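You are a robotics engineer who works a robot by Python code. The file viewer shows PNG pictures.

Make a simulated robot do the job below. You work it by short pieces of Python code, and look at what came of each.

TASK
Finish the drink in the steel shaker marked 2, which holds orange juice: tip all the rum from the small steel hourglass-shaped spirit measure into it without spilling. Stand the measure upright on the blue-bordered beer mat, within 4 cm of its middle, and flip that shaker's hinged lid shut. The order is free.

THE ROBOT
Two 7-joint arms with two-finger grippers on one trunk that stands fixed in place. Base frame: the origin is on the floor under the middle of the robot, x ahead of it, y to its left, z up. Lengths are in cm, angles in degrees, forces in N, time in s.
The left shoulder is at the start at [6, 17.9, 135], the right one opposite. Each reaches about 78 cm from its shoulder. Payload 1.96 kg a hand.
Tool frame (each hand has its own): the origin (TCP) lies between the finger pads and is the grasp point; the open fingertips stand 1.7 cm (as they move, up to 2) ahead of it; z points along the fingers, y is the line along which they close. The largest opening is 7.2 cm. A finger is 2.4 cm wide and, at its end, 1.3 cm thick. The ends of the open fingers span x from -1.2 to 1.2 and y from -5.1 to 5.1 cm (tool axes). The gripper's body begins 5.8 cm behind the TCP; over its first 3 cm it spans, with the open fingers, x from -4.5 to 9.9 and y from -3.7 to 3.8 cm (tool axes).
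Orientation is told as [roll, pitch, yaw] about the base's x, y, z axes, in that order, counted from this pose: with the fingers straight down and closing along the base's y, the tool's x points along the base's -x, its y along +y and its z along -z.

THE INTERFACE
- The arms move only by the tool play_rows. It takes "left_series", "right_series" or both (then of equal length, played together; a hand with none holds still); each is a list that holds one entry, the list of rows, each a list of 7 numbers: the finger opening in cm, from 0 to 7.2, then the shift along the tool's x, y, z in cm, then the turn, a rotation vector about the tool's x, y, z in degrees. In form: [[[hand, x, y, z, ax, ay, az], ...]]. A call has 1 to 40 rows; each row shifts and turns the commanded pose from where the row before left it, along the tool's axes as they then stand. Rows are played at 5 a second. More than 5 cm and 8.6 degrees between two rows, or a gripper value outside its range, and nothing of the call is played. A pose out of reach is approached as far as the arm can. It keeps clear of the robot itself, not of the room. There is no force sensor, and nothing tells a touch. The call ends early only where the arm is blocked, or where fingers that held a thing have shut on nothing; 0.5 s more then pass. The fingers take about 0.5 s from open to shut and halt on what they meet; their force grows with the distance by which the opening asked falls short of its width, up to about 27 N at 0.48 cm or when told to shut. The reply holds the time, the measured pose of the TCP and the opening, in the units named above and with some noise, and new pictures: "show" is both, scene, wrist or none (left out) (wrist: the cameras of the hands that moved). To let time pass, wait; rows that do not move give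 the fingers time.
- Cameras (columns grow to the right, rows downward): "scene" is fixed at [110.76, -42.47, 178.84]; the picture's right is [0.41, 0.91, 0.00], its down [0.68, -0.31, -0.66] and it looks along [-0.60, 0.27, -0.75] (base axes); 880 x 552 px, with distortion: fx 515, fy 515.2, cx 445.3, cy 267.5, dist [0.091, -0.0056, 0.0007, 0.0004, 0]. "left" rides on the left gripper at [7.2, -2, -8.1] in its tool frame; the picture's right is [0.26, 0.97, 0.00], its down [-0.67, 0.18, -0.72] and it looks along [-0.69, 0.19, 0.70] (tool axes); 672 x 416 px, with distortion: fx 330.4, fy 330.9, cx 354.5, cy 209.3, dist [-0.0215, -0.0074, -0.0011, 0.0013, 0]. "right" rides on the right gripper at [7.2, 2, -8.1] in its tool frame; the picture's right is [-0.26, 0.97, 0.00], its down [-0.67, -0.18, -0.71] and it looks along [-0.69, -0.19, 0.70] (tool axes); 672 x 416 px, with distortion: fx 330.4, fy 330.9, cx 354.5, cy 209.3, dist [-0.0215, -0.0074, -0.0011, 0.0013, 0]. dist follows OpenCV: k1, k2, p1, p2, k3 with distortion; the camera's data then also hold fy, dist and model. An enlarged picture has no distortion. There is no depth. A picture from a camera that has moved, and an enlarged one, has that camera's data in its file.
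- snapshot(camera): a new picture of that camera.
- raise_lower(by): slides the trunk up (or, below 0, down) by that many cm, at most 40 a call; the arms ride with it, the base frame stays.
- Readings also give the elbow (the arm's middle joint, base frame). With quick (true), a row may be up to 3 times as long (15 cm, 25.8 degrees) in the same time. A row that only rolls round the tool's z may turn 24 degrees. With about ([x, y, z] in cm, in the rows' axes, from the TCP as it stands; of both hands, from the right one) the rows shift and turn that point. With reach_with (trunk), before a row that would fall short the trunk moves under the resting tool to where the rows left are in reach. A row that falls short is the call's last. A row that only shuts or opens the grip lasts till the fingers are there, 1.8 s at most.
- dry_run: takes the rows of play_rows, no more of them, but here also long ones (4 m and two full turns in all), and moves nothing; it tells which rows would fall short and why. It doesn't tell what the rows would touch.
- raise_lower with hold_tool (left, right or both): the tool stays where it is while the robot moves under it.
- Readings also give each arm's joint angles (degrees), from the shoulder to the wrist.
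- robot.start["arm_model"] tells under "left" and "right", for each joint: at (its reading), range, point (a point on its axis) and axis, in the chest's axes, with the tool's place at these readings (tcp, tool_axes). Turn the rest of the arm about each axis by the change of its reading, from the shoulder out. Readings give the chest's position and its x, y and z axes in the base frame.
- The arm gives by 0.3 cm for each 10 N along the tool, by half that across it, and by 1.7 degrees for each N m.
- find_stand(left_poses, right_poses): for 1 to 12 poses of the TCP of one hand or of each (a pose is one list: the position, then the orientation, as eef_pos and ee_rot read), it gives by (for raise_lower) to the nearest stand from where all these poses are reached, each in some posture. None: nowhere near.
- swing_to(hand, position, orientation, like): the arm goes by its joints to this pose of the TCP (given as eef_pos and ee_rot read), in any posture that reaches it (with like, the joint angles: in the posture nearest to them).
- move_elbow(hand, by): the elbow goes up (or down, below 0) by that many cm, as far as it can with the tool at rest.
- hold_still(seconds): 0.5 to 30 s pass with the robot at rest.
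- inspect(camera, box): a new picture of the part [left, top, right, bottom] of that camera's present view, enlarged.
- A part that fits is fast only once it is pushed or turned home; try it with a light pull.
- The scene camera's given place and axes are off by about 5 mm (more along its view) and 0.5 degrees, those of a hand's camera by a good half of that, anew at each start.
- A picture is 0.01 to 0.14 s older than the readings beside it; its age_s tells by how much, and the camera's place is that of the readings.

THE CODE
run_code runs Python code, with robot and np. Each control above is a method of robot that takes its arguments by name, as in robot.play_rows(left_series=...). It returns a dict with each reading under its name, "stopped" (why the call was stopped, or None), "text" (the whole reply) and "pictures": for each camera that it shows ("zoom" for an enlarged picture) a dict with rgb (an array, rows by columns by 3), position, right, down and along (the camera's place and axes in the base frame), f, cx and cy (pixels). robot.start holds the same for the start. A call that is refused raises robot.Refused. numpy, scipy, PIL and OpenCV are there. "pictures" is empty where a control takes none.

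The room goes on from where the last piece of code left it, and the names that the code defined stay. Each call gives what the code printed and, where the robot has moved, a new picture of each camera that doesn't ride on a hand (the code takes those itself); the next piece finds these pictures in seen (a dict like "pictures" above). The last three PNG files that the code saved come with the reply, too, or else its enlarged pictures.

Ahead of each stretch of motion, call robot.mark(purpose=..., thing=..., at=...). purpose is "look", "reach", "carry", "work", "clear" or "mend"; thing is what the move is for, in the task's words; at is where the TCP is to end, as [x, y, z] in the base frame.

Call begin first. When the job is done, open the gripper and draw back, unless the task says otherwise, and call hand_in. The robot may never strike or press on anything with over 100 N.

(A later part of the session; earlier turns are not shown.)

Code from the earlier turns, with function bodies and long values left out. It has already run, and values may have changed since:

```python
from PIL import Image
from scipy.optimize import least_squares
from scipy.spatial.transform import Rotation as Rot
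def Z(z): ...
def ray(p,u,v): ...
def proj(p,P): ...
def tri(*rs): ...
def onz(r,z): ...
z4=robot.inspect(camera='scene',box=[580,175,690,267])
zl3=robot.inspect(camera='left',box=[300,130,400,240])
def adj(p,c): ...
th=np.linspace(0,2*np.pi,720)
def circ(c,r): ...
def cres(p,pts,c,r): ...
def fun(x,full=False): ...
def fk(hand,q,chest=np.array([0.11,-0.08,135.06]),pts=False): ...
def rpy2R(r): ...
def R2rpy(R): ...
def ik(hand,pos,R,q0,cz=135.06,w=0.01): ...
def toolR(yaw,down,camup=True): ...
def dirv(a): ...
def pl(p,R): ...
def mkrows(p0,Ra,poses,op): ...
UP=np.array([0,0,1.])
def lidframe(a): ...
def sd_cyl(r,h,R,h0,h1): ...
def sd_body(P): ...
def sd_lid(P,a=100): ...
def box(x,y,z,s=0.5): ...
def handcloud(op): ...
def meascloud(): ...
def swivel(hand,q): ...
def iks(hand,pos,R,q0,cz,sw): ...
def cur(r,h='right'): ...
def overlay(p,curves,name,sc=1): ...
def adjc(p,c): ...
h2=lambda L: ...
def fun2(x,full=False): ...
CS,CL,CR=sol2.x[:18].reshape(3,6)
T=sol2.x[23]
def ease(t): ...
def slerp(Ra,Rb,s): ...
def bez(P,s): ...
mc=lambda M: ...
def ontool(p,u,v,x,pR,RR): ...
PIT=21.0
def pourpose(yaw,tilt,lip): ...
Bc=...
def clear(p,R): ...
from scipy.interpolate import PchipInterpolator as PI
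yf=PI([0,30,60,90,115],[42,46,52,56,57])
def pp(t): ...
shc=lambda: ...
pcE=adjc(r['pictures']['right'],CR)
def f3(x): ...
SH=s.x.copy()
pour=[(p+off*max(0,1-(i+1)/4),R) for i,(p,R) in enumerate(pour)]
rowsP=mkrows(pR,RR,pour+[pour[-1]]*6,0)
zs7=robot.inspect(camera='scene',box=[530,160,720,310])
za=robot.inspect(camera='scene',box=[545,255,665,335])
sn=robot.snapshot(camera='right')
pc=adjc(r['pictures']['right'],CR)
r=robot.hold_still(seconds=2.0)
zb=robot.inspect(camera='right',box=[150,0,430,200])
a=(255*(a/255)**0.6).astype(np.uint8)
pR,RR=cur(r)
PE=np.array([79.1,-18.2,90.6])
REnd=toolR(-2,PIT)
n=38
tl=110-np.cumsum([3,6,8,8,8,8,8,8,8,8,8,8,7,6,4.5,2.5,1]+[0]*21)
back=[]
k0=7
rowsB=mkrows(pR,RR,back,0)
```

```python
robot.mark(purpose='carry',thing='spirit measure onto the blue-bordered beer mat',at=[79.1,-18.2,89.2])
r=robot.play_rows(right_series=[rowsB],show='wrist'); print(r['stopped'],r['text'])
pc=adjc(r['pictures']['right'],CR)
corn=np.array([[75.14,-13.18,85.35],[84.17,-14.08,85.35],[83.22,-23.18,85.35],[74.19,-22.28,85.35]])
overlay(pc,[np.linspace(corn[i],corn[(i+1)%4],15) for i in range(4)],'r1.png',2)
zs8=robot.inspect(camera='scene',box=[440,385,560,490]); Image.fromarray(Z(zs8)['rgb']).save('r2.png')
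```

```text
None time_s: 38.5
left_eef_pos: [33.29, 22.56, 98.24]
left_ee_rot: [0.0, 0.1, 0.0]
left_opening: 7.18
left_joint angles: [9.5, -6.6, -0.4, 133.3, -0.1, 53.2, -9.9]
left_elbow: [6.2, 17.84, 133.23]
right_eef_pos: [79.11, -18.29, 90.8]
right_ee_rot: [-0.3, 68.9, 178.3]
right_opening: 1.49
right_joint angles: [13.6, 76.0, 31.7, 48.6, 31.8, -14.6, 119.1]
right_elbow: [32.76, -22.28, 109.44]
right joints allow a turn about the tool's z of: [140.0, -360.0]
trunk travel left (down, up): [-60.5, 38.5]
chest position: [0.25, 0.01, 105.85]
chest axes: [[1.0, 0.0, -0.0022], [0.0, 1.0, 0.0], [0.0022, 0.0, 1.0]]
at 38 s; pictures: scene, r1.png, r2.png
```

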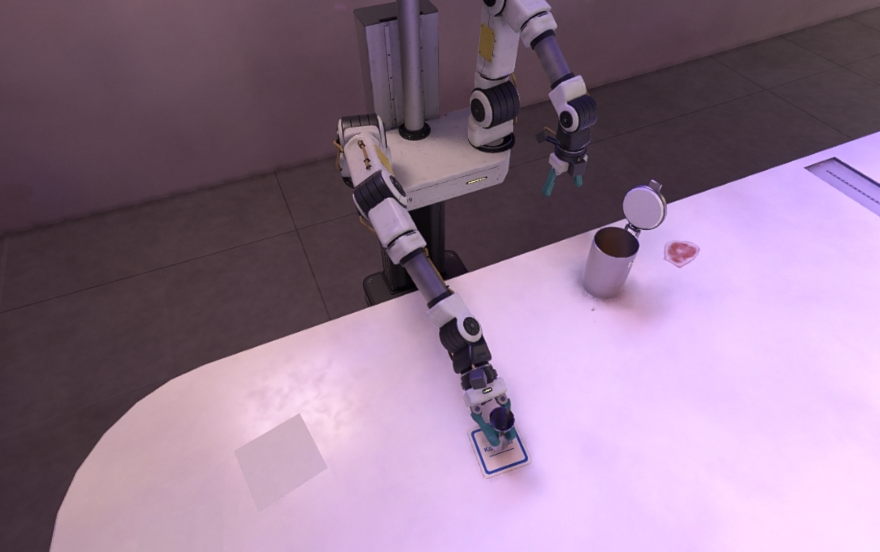

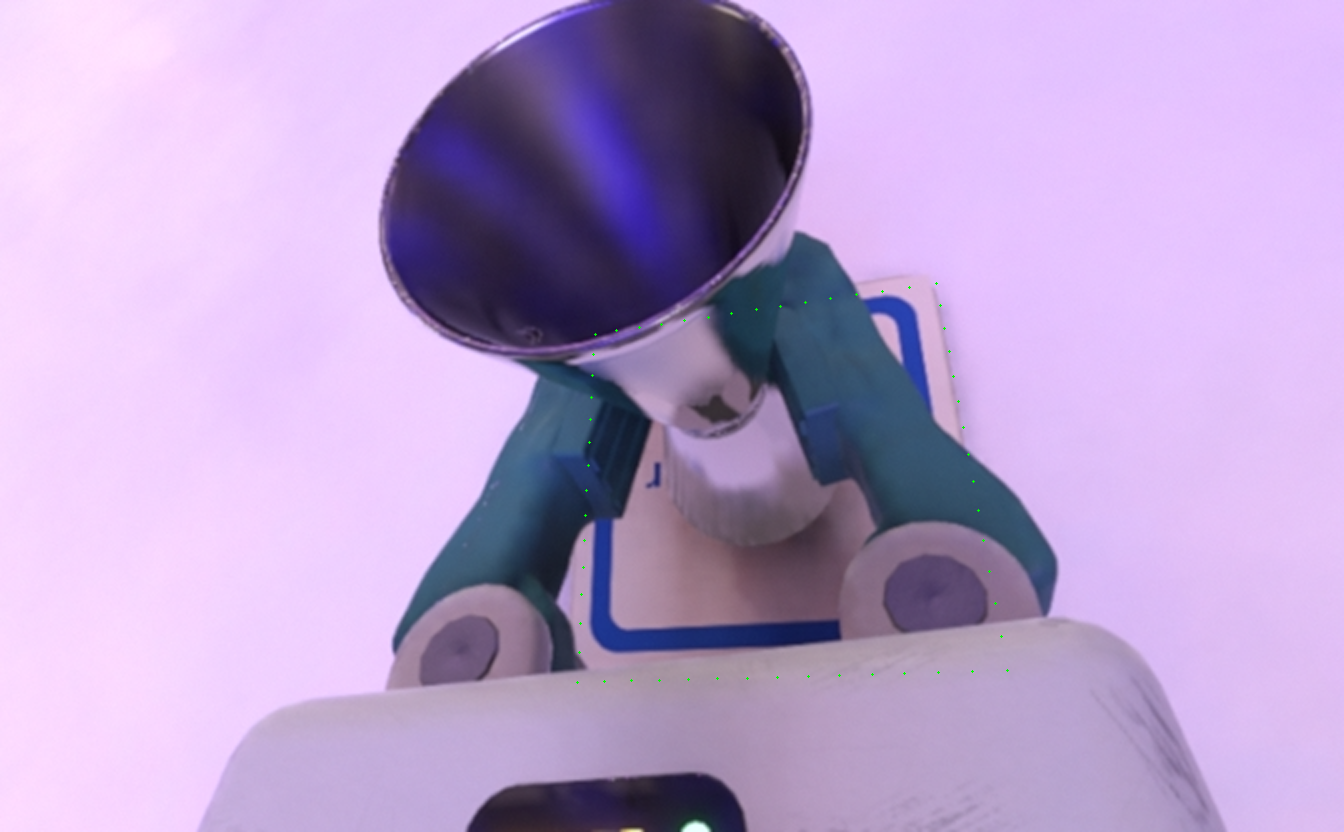

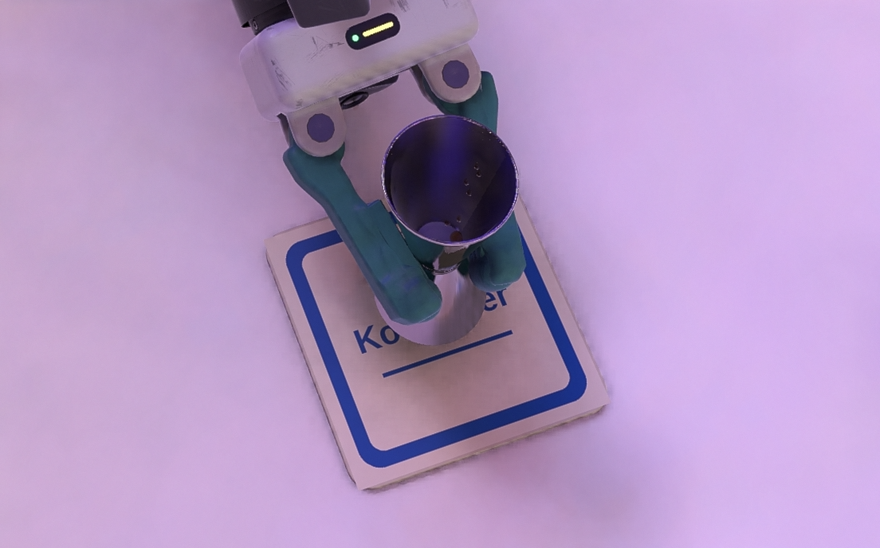

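```python
pR,RR=cur(r)
tgt=np.array([79.4,-18.2,89.2]); ss=ease(np.arange(1,6)/5)
r=robot.play_rows(right_series=[mkrows(pR,RR,[(pR+(tgt-pR)*[min(1,1.5*s),min(1,1.5*s),s],RR) for s in ss],0)],show='wrist'); print(r['stopped'],r['text'])
pc=adjc(r['pictures']['right'],CR)
overlay(pc,[np.linspace(corn[i],corn[(i+1)%4],15) for i in range(4)],'r1.png',2)
zs8=robot.inspect(camera='scene',box=[450,400,550,490]); Image.fromarray(Z(zs8)['rgb']).save('r2.png')
zz=robot.inspect(camera='right',box=[310,210,440,310]); Image.fromarray(Z(zz)['rgb']).save('r3.png')
```

```text
None time_s: 40.3
left_eef_pos: [33.29, 22.55, 98.23]
left_ee_rot: [0.0, 0.1, 0.0]
left_opening: 7.18
left_joint angles: [9.5, -6.6, -0.4, 133.3, -0.1, 53.2, -9.9]
left_elbow: [6.2, 17.84, 133.23]
right_eef_pos: [79.41, -18.2, 89.17]
right_ee_rot: [-0.2, 68.9, 178.4]
right_opening: 1.49
right_joint angles: [12.7, 79.6, 32.4, 45.0, 30.2, -14.3, 119.2]
right_elbow: [33.02, -22.1, 108.04]
right joints allow a turn about the tool's z of: [150.0, -360.0]
trunk travel left (down, up): [-60.5, 38.5]
chest position: [0.25, 0.01, 105.85]
chest axes: [[1.0, 0.0, -0.0022], [0.0, 1.0, 0.0], [0.0022, 0.0, 1.0]]
at 40 s; pictures: scene, r1.png, r2.png, r3.png
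```

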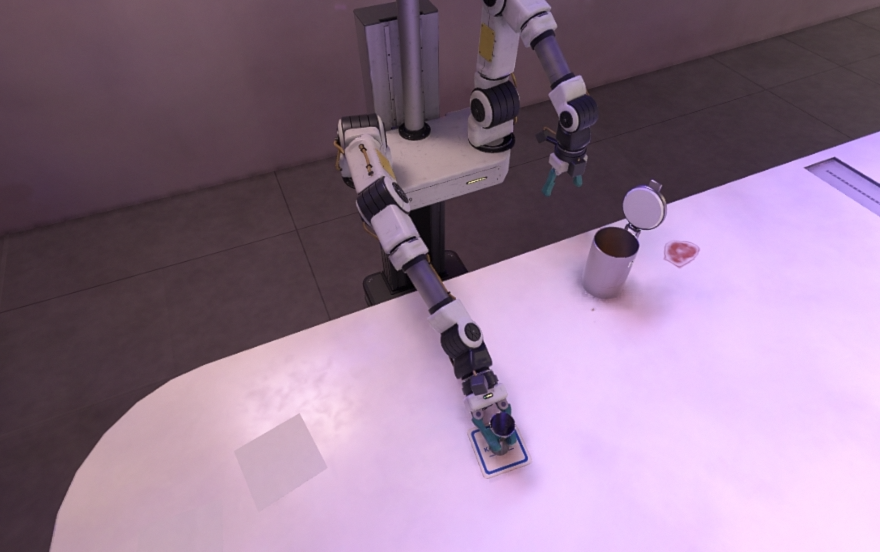

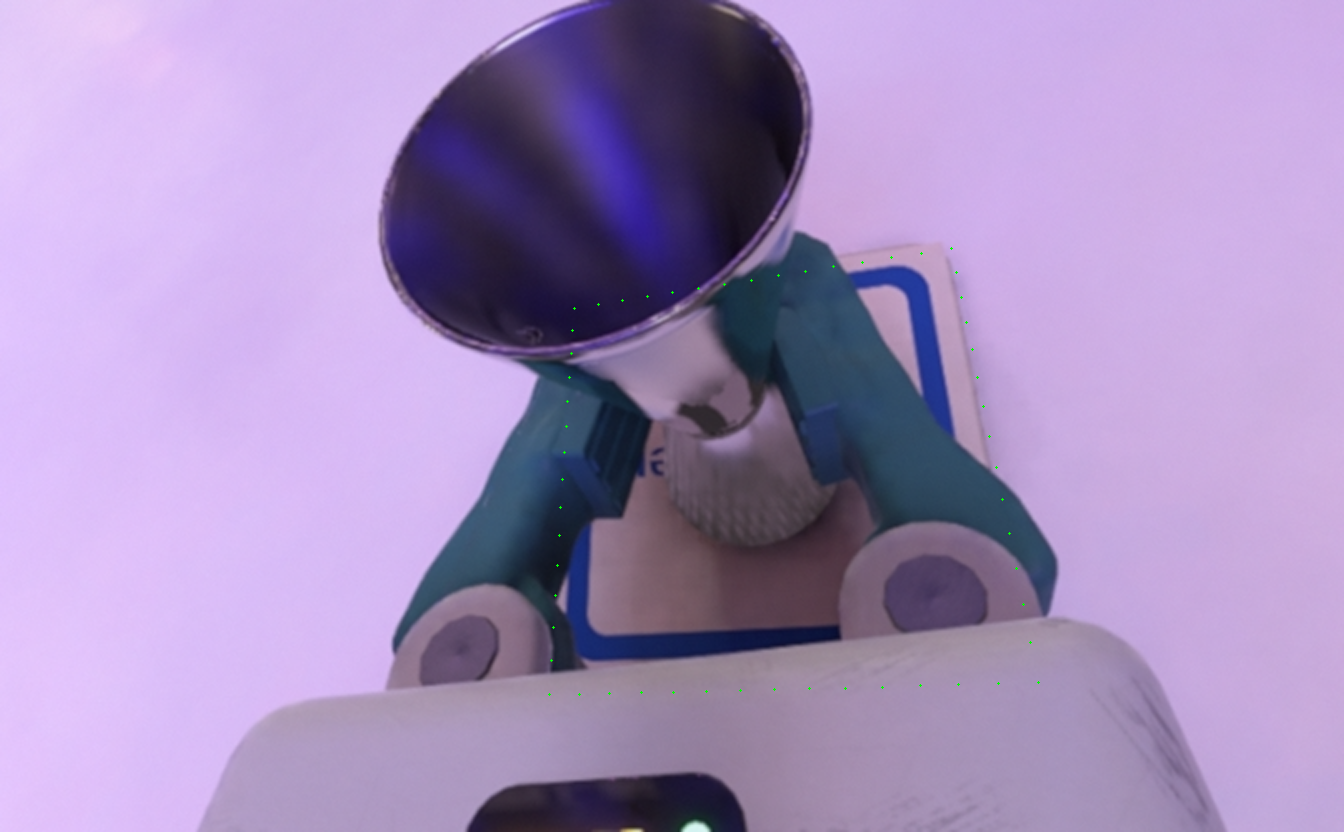

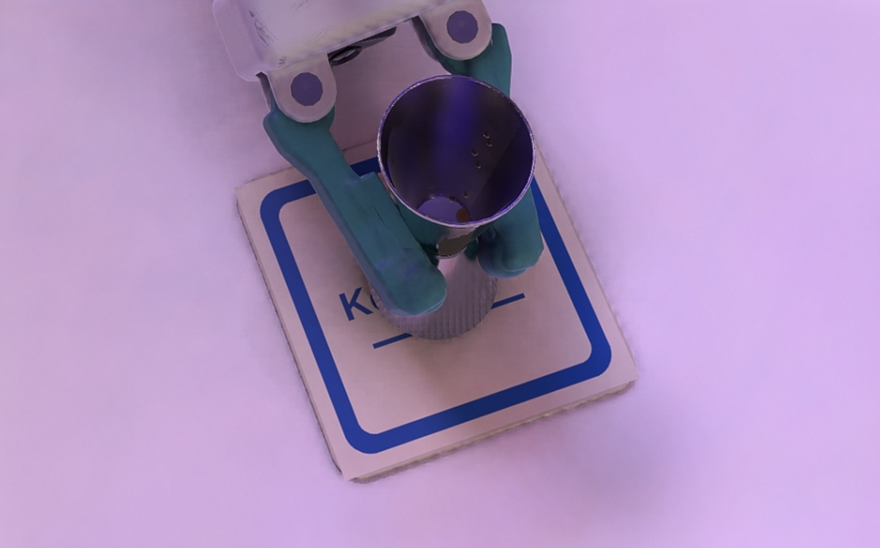

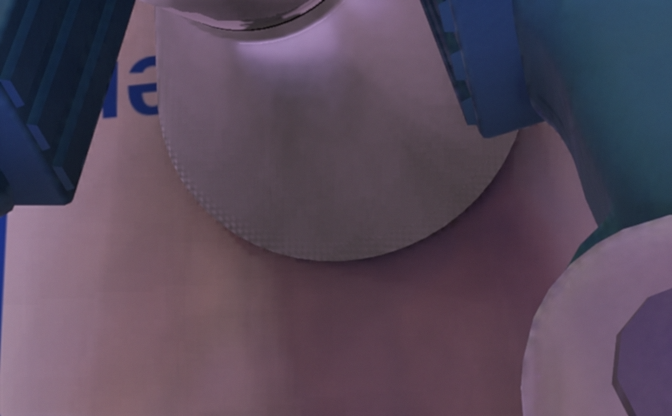

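```python
ps=adjc(Z(zs8),CS)
def rel(p,base,line):
    s=least_squares(lambda x:cres(p,base,np.array([*x,85.35]),1.94),[79.3,-18.2]); c=s.x
    a,b=[onz(ray(p,*uv),85.35)[:2] for uv in line]; d=(b-a)/np.linalg.norm(b-a)
    return c,abs(d[0]*(c-a)[1]-d[1]*(c-a)[0]),s.fun
print(rel(ps,[(385,315),(405,331),(440,339),(470,332),(492,308),(498,285)],[(295,199.5),(480,139)]))
print(rel(pc,h2([(665,470),(680,510),(712,538),(755,546),(795,535),(825,508)]),h2([(610,635),(835,627)])))
```

```text
(array([ 79.07, -18.07]), np.float64(3.46566387462315), array([-0.01, -0.01, -0.01,  0.03, -0.  , -0.03]))
(array([ 79.31, -18.01]), np.float64(3.5709104865385703), array([ 0.  , -0.02,  0.  ,  0.01,  0.01, -0.02]))
at 40 s; pictures: none, as the robot has not moved
```

```python
pR,RR=cur(r)
p1=pR-[0,0,0.15]; pend=np.array([64.,-21.,98.])
ss=ease(np.arange(1,10)/9)
poses=[(p1,RR)]*7+[(bez([p1,p1-7*RR[:,2],pend],s),RR) for s in ss]
ops=[0,0,2.0,2.8,4.2,6.0,6.0]+[7.2]*9
robot.mark(purpose='clear',thing='spirit measure',at=pend.tolist())
r=robot.play_rows(right_series=[mkrows(pR,RR,poses,ops)],show='wrist'); print(r['stopped'],r['text'])
Image.fromarray(r['pictures']['right']['rgb']).save('r1.png')
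zs9=robot.inspect(camera='scene',box=[450,400,550,490]); Image.fromarray(Z(zs9)['rgb']).save('r2.png')
zs10=robot.inspect(camera='scene',box=[580,175,690,267]); Image.fromarray(Z(zs10)['rgb']).save('r3.png')
```

```text
None time_s: 45.1
left_eef_pos: [33.3, 22.53, 98.24]
left_ee_rot: [0.0, 0.1, 0.0]
left_opening: 7.18
left_joint angles: [9.5, -6.1, -0.4, 133.3, -0.1, 52.9, -9.8]
left_elbow: [6.73, 17.83, 133.24]
right_eef_pos: [63.87, -20.74, 98.04]
right_ee_rot: [0.2, 69.0, 178.3]
right_opening: 7.17
right_joint angles: [43.0, 45.0, 48.6, 107.5, 16.6, -32.9, 134.9]
right_elbow: [22.97, -30.36, 123.44]
right joints allow a turn about the tool's z of: [140.0, -360.0]
trunk travel left (down, up): [-60.5, 38.5]
chest position: [0.12, -0.06, 106.06]
chest axes: [[1.0, 0.0, -0.0016], [0.0, 1.0, 0.0003], [0.0016, -0.0003, 1.0]]
at 45 s; pictures: scene, r1.png, r2.png, r3.png
```

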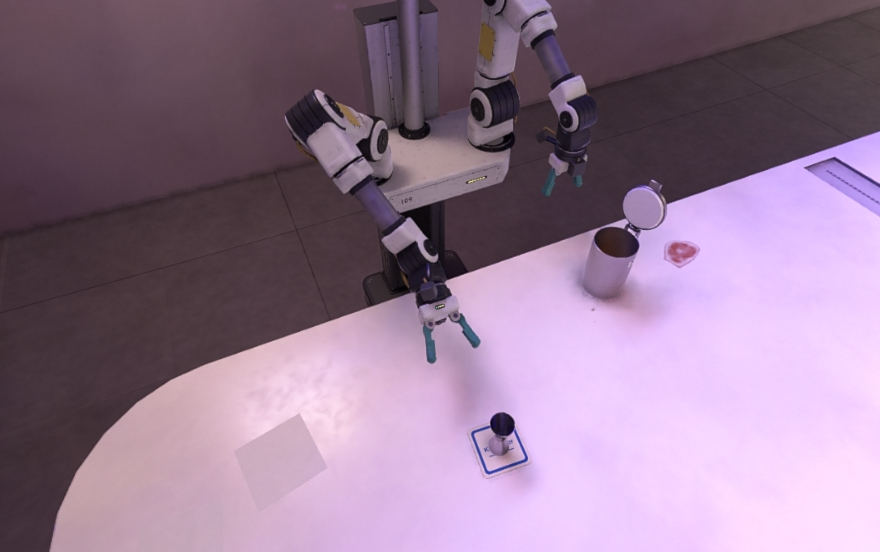

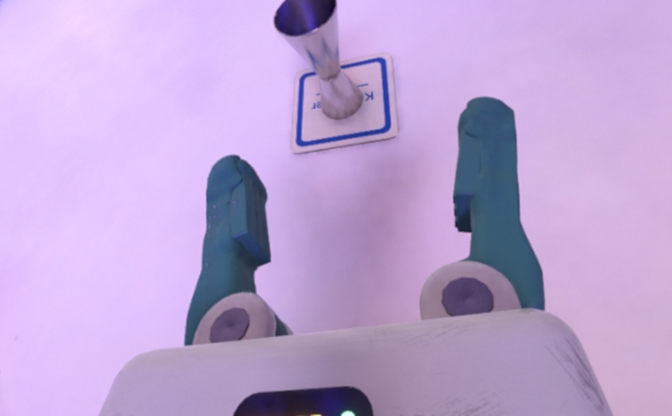

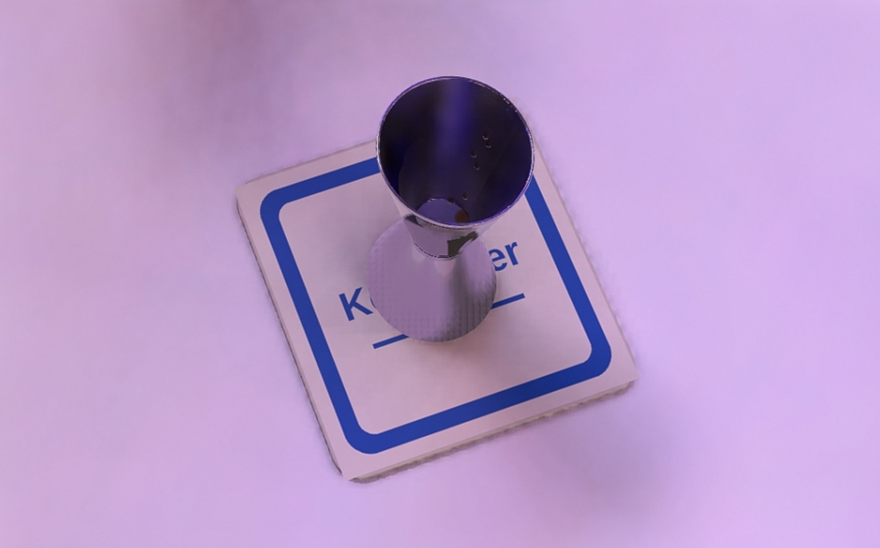

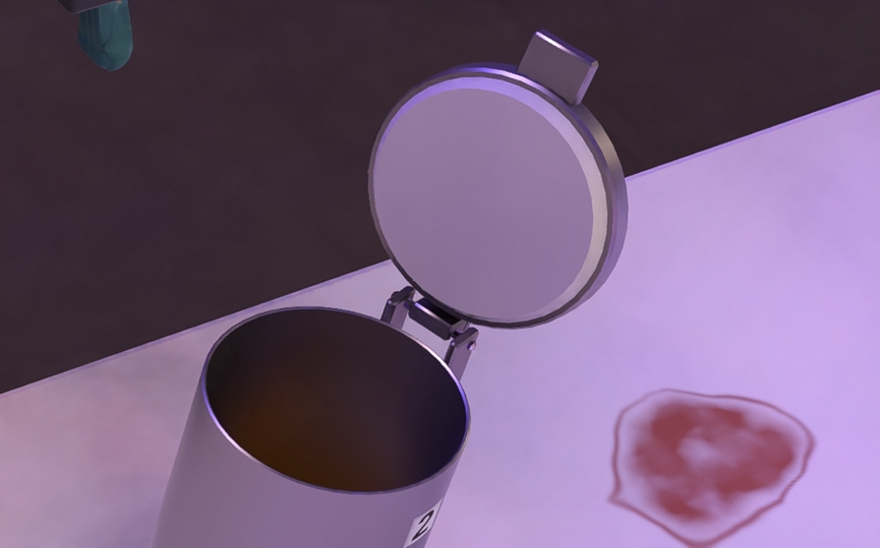

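```python
PS=adjc(Z(z4),CS); PL=adjc(Z(zl3),CL)
plugS=[(373,190),(385,140),(420,103),(470,89),(530,108),(575,155),(593,215),(580,270),(545,305),(495,318),(440,300),(395,258)]
plugL=[(331,112),(327,150),(329,220),(340,300),(352,350),(363,368),(367,330),(363,260),(353,190),(342,135)]
plugR=h2([(0,183),(60,141),(120,121),(180,116),(250,129),(310,158),(360,200),(60,523),(120,547),(180,555),(240,547)])
def lres(p,pts,x):
    c=x[:3]; a=np.radians(x[4]); n=dirv(x[3]+90)*np.sin(a)+UP*np.cos(a); ax=dirv(x[3]); u=np.cross(n,ax)
    C=c+x[5]*(np.outer(np.cos(th),ax)+np.outer(np.sin(th),u)); uv=proj(p,C); d=np.linalg.norm(c-p['position'])
    return np.array([np.linalg.norm(uv-q,axis=1).min()*d/p['f'] for q in pts])
s=least_squares(lambda x:np.r_[lres(PS,plugS,x),lres(PL,plugL,x),lres(pcE,plugR,x)],[53.3,27.7,104.9,16.5,100,4.2],diff_step=1e-3); print(s.x,np.abs(s.fun).max())
AX=dirv(16.2); BX=dirv(106.2); H=np.array([53.5,27.15,99.5])
u,n=lidframe(100)
def lidc(N,R,U=5.4): return (H+u*U+n*N+R*(np.outer(np.cos(th),AX)+np.outer(np.sin(th),u)))[::10]
print((s.x[:3]-H)@np.stack([u,n,AX],1))
cv=[lidc(-0.75,4.2),lidc(-0.3,4.66),lidc(0.5,4.66)]
overlay(PL,cv,'r1.png',2); overlay(PS,cv,'r2.png',1)
```

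```text
[ 53.55  27.32 105.13  15.58  99.73   4.17] 0.20930814395593939
[ 5.57 -0.83  0.1 ]
at 45 s; pictures: r1.png, r2.png
```

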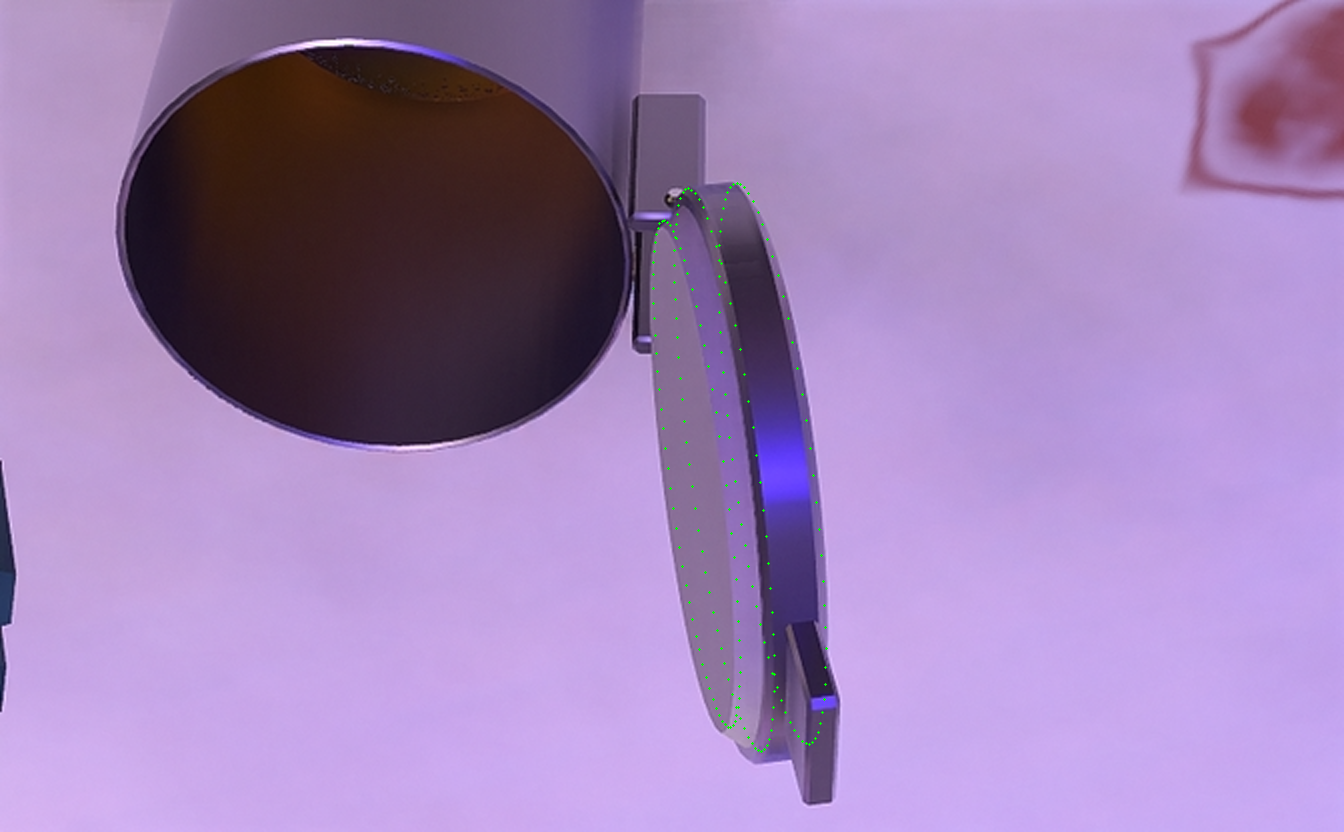

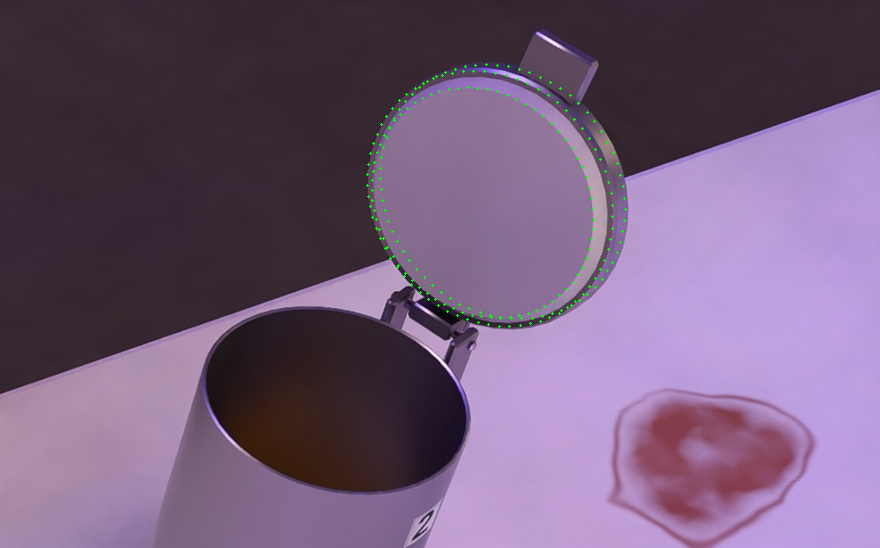

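```python
def sd_lid(P,a=100):
    u,n=lidframe(a); Q=P-H; U,N,A=Q@u,Q@n,Q@AX
    d1=sd_cyl(np.hypot(U-5.4,A),N,4.7,-0.8,0.6)
    d2=np.linalg.norm(np.maximum(np.abs(np.stack([U-5.7,N-0.25,A],1))-[6.2,0.3,1.3],0),axis=1)
    return np.minimum(d1,d2)
FL=np.array([[x,s*np.interp(z,[-5.8,-5,-2,0.5],[3.8,3.6,2.2,1.45]),z] for z in np.linspace(-5.8,-0.5,12) for s in(-1,1) for x in(-1.1,0,1.1)])
BL=Bc*[1,-1,1]
TIP=np.array([0,0,0.9])
yl=PI([0,50,100,115],[-24,-24,-24,-24]); pl_=PI([0,50,100,115],[55,44,32,32])
def lidpose(a,U=8.0,N=1.85):
    u,n=lidframe(a); R=toolR(float(yl(max(a,0))),float(pl_(max(a,0))),False)
    return H+u*U+n*N-R@TIP,R
for a in (113,100,85,70,55,40,25,10,0):
    p,R=lidpose(a); aa=min(a,100)
    print(a,p,'lid',np.array([sd_lid(p+C@R.T,aa).min() for C in (FL,BL)]),'body',np.array([sd_body(p+C@R.T).min() for C in (FL,BL)]))
pL,RL=cur(r,'left'); pA,RA=lidpose(114)
n=15; ss=ease(np.arange(1,n+1)/n)
reachL=[(bez([pL,pL+[4,7,6],pA+[-5,2,0],pA],s),slerp(RL,RA,s)) for s in ss]
opsL=[float(np.interp(i,[0,8],[6.4,0])) for i in range(n)]; opsL=[0 if o<1.3 else o for o in opsL]
for (p,R),o in zip(reachL,opsL): 
    F_,_=handcloud(min(7.2,o+2)); print(p,round(o,1),np.array([sd_lid(p+C@R.T).min() for C in (F_,BL)]),np.array([sd_body(p+C@R.T).min() for C in (F_,BL)]))
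print(robot.dry_run(left_series=[mkrows(pL,RL,reachL+[lidpose(a) for a in range(105,-10,-10)],0)])['text'])
q=np.array(r['left_joint angles'])
for p,R in reachL[::3]+[lidpose(a) for a in (114,80,40,0)]:
    q,e=ik('left',p,R,q,106); print(q.round(0),round(e,2),fk('left',q,np.array([0,0,106]),True)[2][3])
```

```text
113 [ 51.46  32.1  106.62] lid [1.78 4.44] body [ 8.77 12.46]
100 [ 51.91  30.54 107.53] lid [0.03 4.04] body [ 8.68 11.92]
85 [ 52.5   28.55 108.13] lid [0.42 4.66] body [ 8.59 11.2 ]
70 [ 53.13  26.48 108.21] lid [0.85 5.21] body [ 8.49 10.64]
55 [ 53.75  24.47 107.73] lid [1.17 5.46] body [8.1  9.91]
40 [ 54.31  22.66 106.71] lid [1.31 5.53] body [7.16 8.81]
25 [ 54.77  21.18 105.24] lid [1.48 5.48] body [5.76 7.49]
10 [ 55.11  20.11 103.43] lid [1.66 4.88] body [4.01 6.07]
0 [ 55.26  19.68 102.09] lid [1.77 4.35] body [2.71 5.09]
[33.43 22.76 98.44] 6.4 [13.99 10.69] [15.85 13.42]
[33.85 23.42 99.  ] 5.6 [13.67 10.39] [15.34 13.53]
[34.58 24.47 99.86] 4.8 [13.07  9.96] [14.48 13.73]
[ 35.66  25.79 100.92] 4.0 [12.03  9.46] [13.32 14.05]
[ 37.12  27.28 102.07] 3.2 [10.54  8.96] [12.04 14.48]
[ 38.9   28.77 103.19] 2.4 [8.6  8.51] [10.74 14.98]
[ 40.92  30.15 104.2 ] 1.6 [6.27 8.14] [ 9.67 15.47]
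[ 43.06  31.27 105.03] 0 [4.23 7.81] [ 9.02 15.88]
[ 45.15  32.07 105.65] 0 [2.65 7.18] [ 8.54 15.92]
[ 47.04  32.52 106.08] 0 [1.98 6.44] [ 8.18 15.46]
[ 48.65  32.67 106.34] 0 [1.58 5.79] [ 7.59 14.7 ]
[ 49.89  32.6  106.47] 0 [1.11 5.25] [ 7.08 13.85]
[ 50.75  32.43 106.52] 0 [0.67 4.82] [ 6.72 13.12]
[ 51.26  32.27 106.53] 0 [0.36 4.55] [ 6.5  12.65]
[ 51.42  32.21 106.53] 0 [0.25 4.46] [ 6.43 12.48]
every row is in reach
[ 10.  -6.  -1. 133.   0.  53. -11.] 0.0 [  6.46  18.07 133.25]
[ 12.  -8.  -6. 130.   5.  50. -25.] 0.0 [  5.48  18.22 133.25]
[ 15.  -4. -13. 123.  25.  45. -54.] 0.0 [  7.18  19.1  133.2 ]
[ 21.   6. -13. 115.  55.  45. -86.] 0.0 [ 11.17  20.81 132.57]
[  24.   12.  -11.  112.   74.   49. -107.] 0.0 [ 13.81  22.24 131.7 ]
[  25.   14.  -10.  111.   78.   50. -111.] 0.0 [ 14.31  22.53 131.49]
[ 19.  10.  -8. 111.  71.  43. -99.] 0.0 [ 13.11  20.97 132.09]
[  8.  11.  -8. 107.  51.  37. -74.] 0.0 [ 14.26  19.63 131.86]
[  0.  18. -10. 104.  40.  35. -61.] 0.0 [ 17.28  18.55 130.73]
at 45 s; pictures: scene
```

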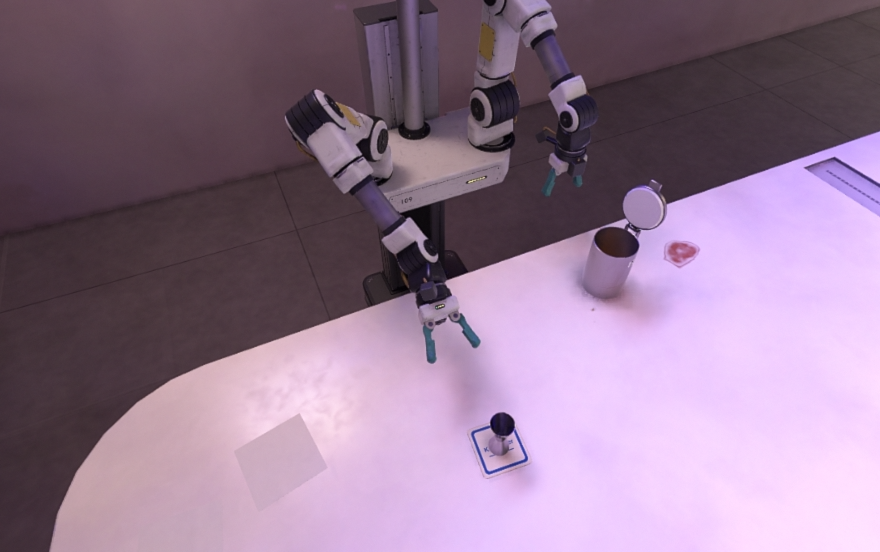

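```python
robot.mark(purpose='reach',thing="shaker 2's hinged lid",at=pA.tolist())
rowsL=mkrows(pL,RL,reachL,opsL); print(max(np.linalg.norm(x[4:]) for x in rowsL))
r=robot.play_rows(left_series=[rowsL],show='wrist'); print(pA,R2rpy(RA),r['stopped'],r['text'])
u,n=lidframe(100)
overlay(adjc(r['pictures']['left'],CL),[lidc(0.55,4.66),circ(SH,4.66)[::10],H+np.outer(np.linspace(-1.7,1.7,8),AX)],'r1.png',2)
zs10=robot.inspect(camera='scene',box=[560,130,740,300]); Image.fromarray(Z(zs10)['rgb']).save('r3.png')
```

```text
6.528845348274917
[ 51.42  32.21 106.53] [  0. -58. -24.] None time_s: 49.1
left_eef_pos: [51.21, 32.31, 106.64]
left_ee_rot: [-0.1, -58.0, -23.9]
left_opening: 0.0
left_joint angles: [19.2, 12.9, -16.5, 112.4, 78.9, 50.9, -110.9]
left_elbow: [14.61, 21.75, 131.69]
right_eef_pos: [63.88, -20.75, 98.05]
right_ee_rot: [0.3, 69.0, 178.4]
right_opening: 7.17
right_joint angles: [43.1, 44.9, 48.6, 107.5, 16.5, -32.9, 135.0]
right_elbow: [22.97, -30.36, 123.44]
left joints allow a turn about the tool's z of: [60.0, -280.0]
trunk travel left (down, up): [-60.5, 38.5]
chest position: [0.15, -0.02, 106.06]
chest axes: [[1.0, 0.0, -0.0019], [0.0, 1.0, -0.0001], [0.0019, 0.0001, 1.0]]
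at 49 s; pictures: scene, r1.png, r3.png
```

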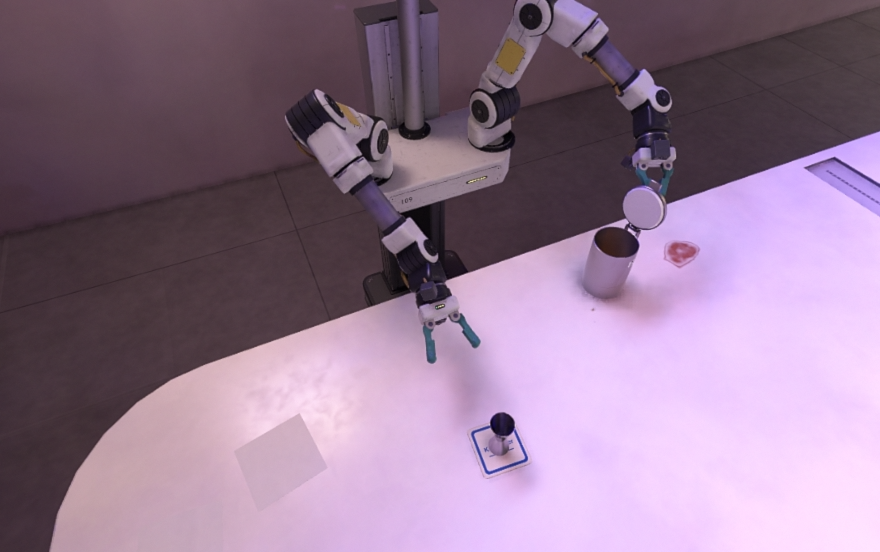

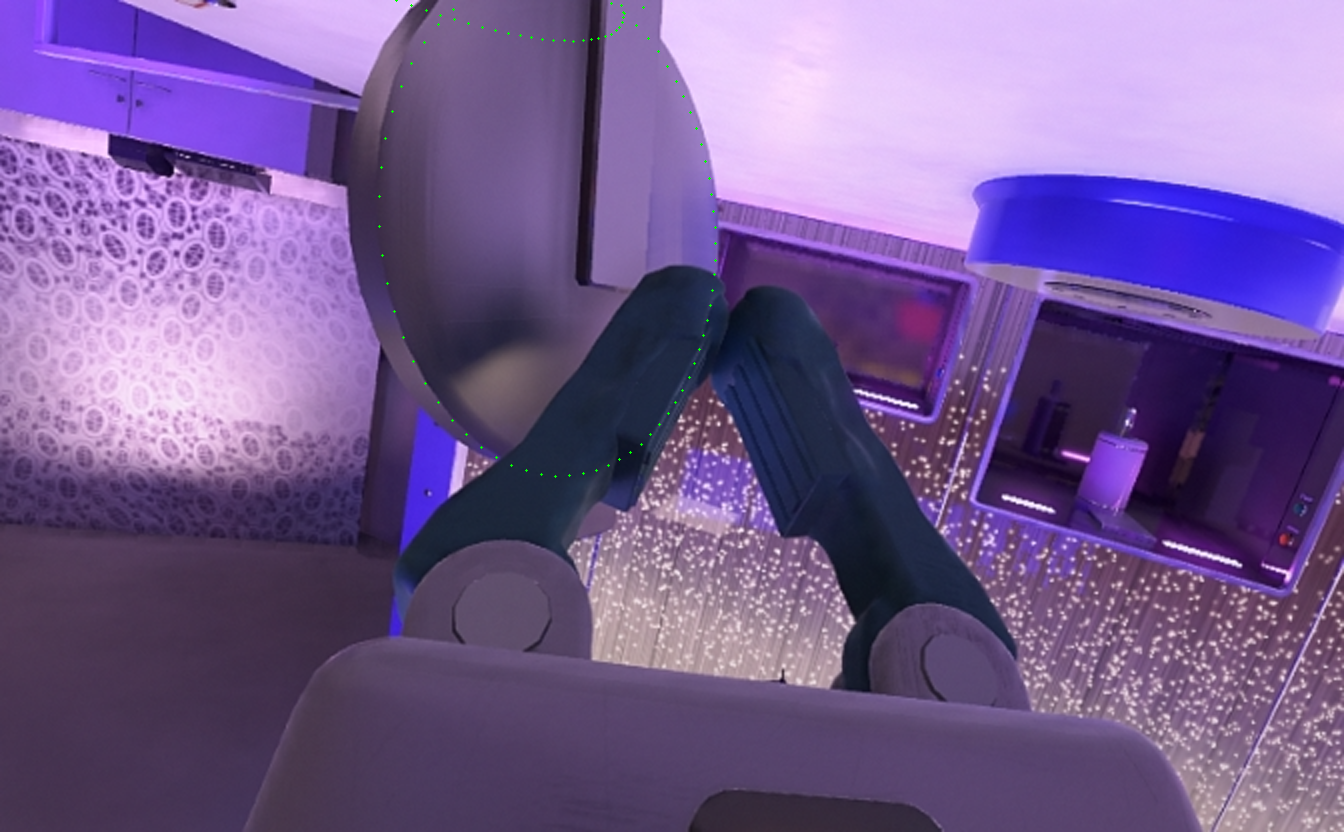

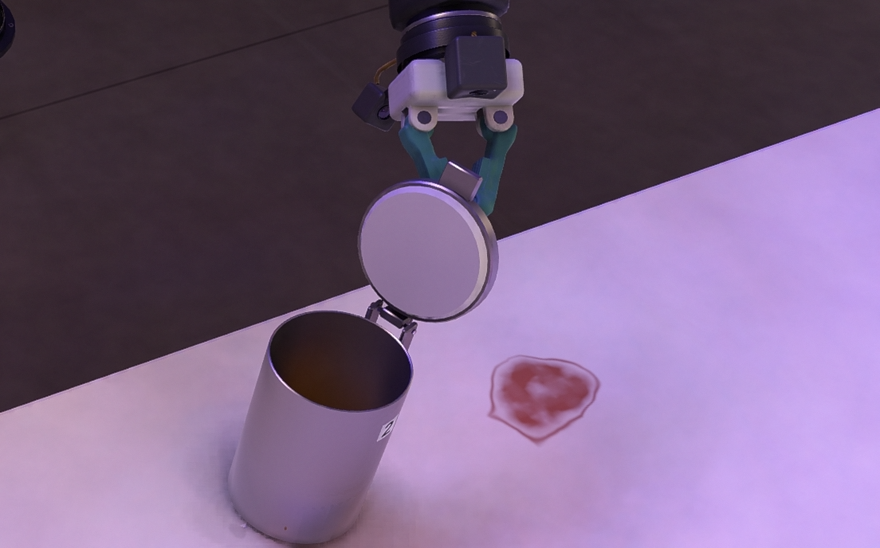

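```python
pcl=adjc(r['pictures']['left'],CL)
for N in (0.6,0.9,1.2,1.5):
    out=[]
    for uv in ((590/2,286/2),(648/2,280/2)):
        o,d=ray(pcl,*uv); X=o+d*((H+n*N-o)@n)/(d@n); out.append((X-H)@np.stack([u,AX],1))
    print(N,out)
pL,RL=cur(r,'left')
robot.mark(purpose='work',thing="shaker 2's hinged lid",at=lidpose(0)[0].tolist())
arc=[lidpose(a,8.2) for a in (111,106,100,94,88,82,77)]
r=robot.play_rows(left_series=[mkrows(pL,RL,arc,0)],show='wrist'); print(arc[-1][0],r['stopped'],r['left_eef_pos'],r['left_ee_rot'])
overlay(adjc(r['pictures']['left'],CL),[circ(SH,4.66)[::10],H+np.outer(np.linspace(-1.7,1.7,8),AX)],'r1.png',2)
zs10=robot.inspect(camera='scene',box=[560,130,740,305]); overlay(adjc(Z(zs10),CS),shc(),'r3.png')
```

```text
0.6 [array([ 6.2 , -0.14]), array([5.88, 1.78])]
0.9 [array([ 6.23, -0.48]), array([5.91, 1.38])]
1.2 [array([ 6.25, -0.82]), array([5.95, 0.98])]
1.5 [array([ 6.28, -1.15]), array([5.98, 0.57])]
[ 52.85  27.41 108.43] None [52.82, 27.49, 108.44] [-0.1, -54.0, -23.8]
at 51 s; pictures: scene, r1.png, r3.png
```

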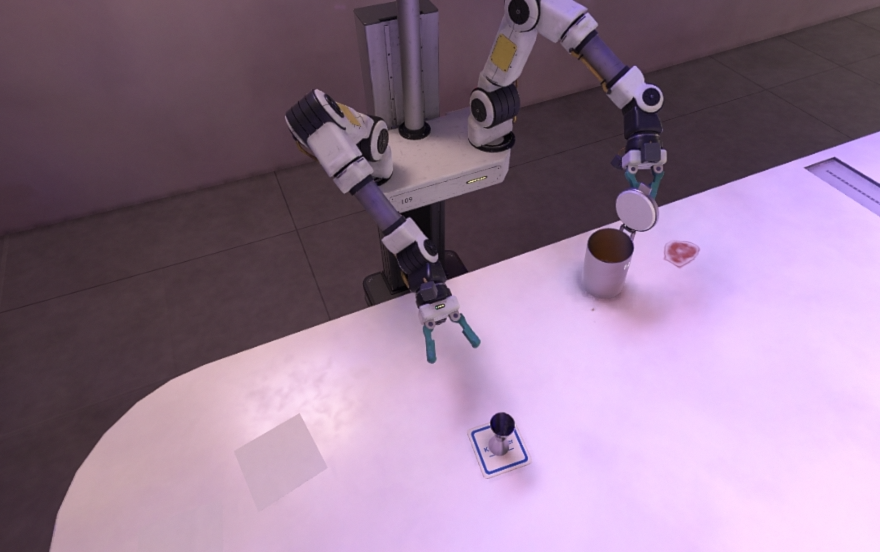

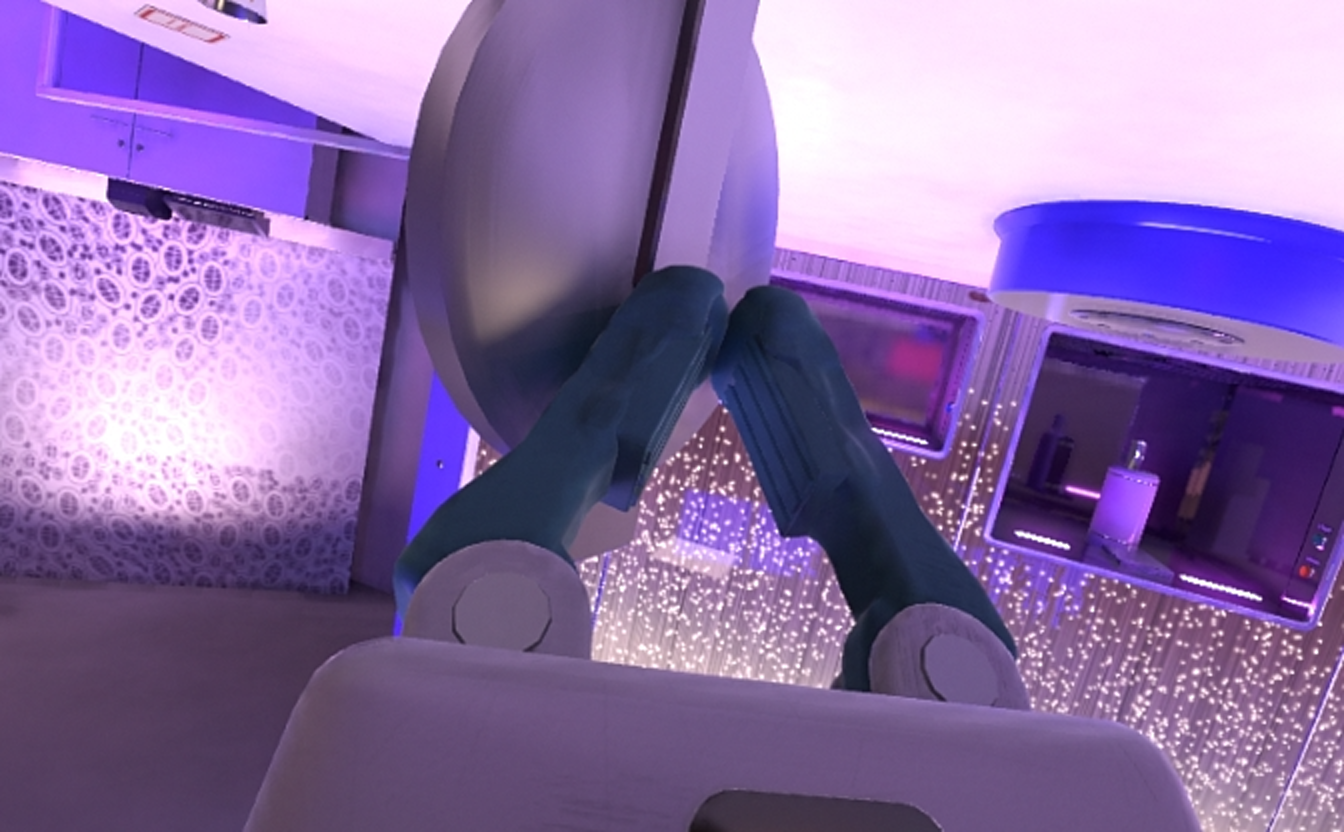

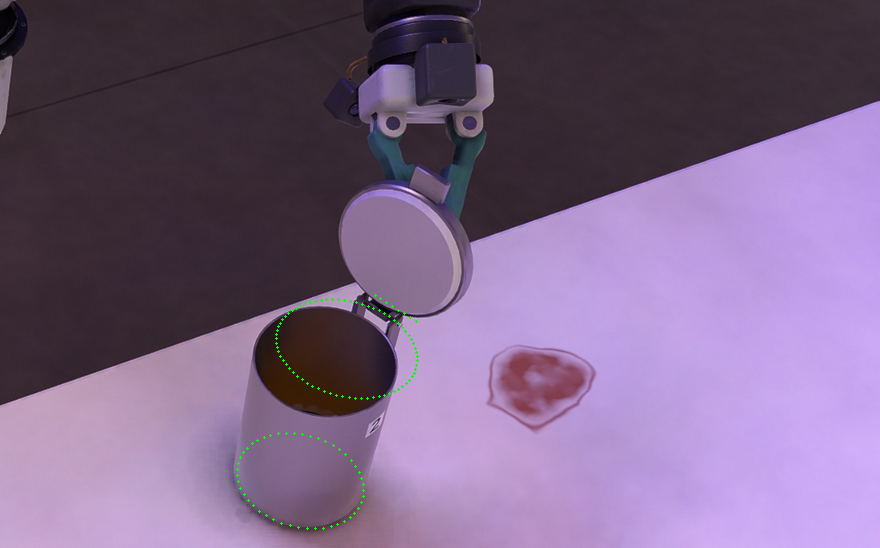

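```python
pL,RL=cur(r,'left')
ss=ease(np.arange(1,12)/11)
arc=[lidpose(77+(104-77)*s,8.2) for s in ss]
robot.mark(purpose='mend',thing='shaker 2, let it stand flat again',at=arc[-1][0].tolist())
r=robot.play_rows(left_series=[mkrows(pL,RL,arc,0)],show='wrist'); print(arc[-1][0],r['stopped'],r['left_eef_pos'],r['left_ee_rot'])
overlay(adjc(r['pictures']['left'],CL),[lidc(0.55,4.66),circ(SH,4.66)[::10],H+np.outer(np.linspace(-1.7,1.7,8),AX)],'r1.png',2)
zs10=robot.inspect(camera='scene',box=[560,130,740,305]); overlay(adjc(Z(zs10),CS),shc(),'r3.png')
zs11=robot.inspect(camera='scene',box=[580,175,690,267]); Image.fromarray(Z(zs11)['rgb']).save('r2.png')
```

```text
[ 51.75  31.09 107.49] None [51.91, 31.02, 107.47] [0.4, -58.1, -24.5]
at 54 s; pictures: scene, r1.png, r3.png, r2.png
```

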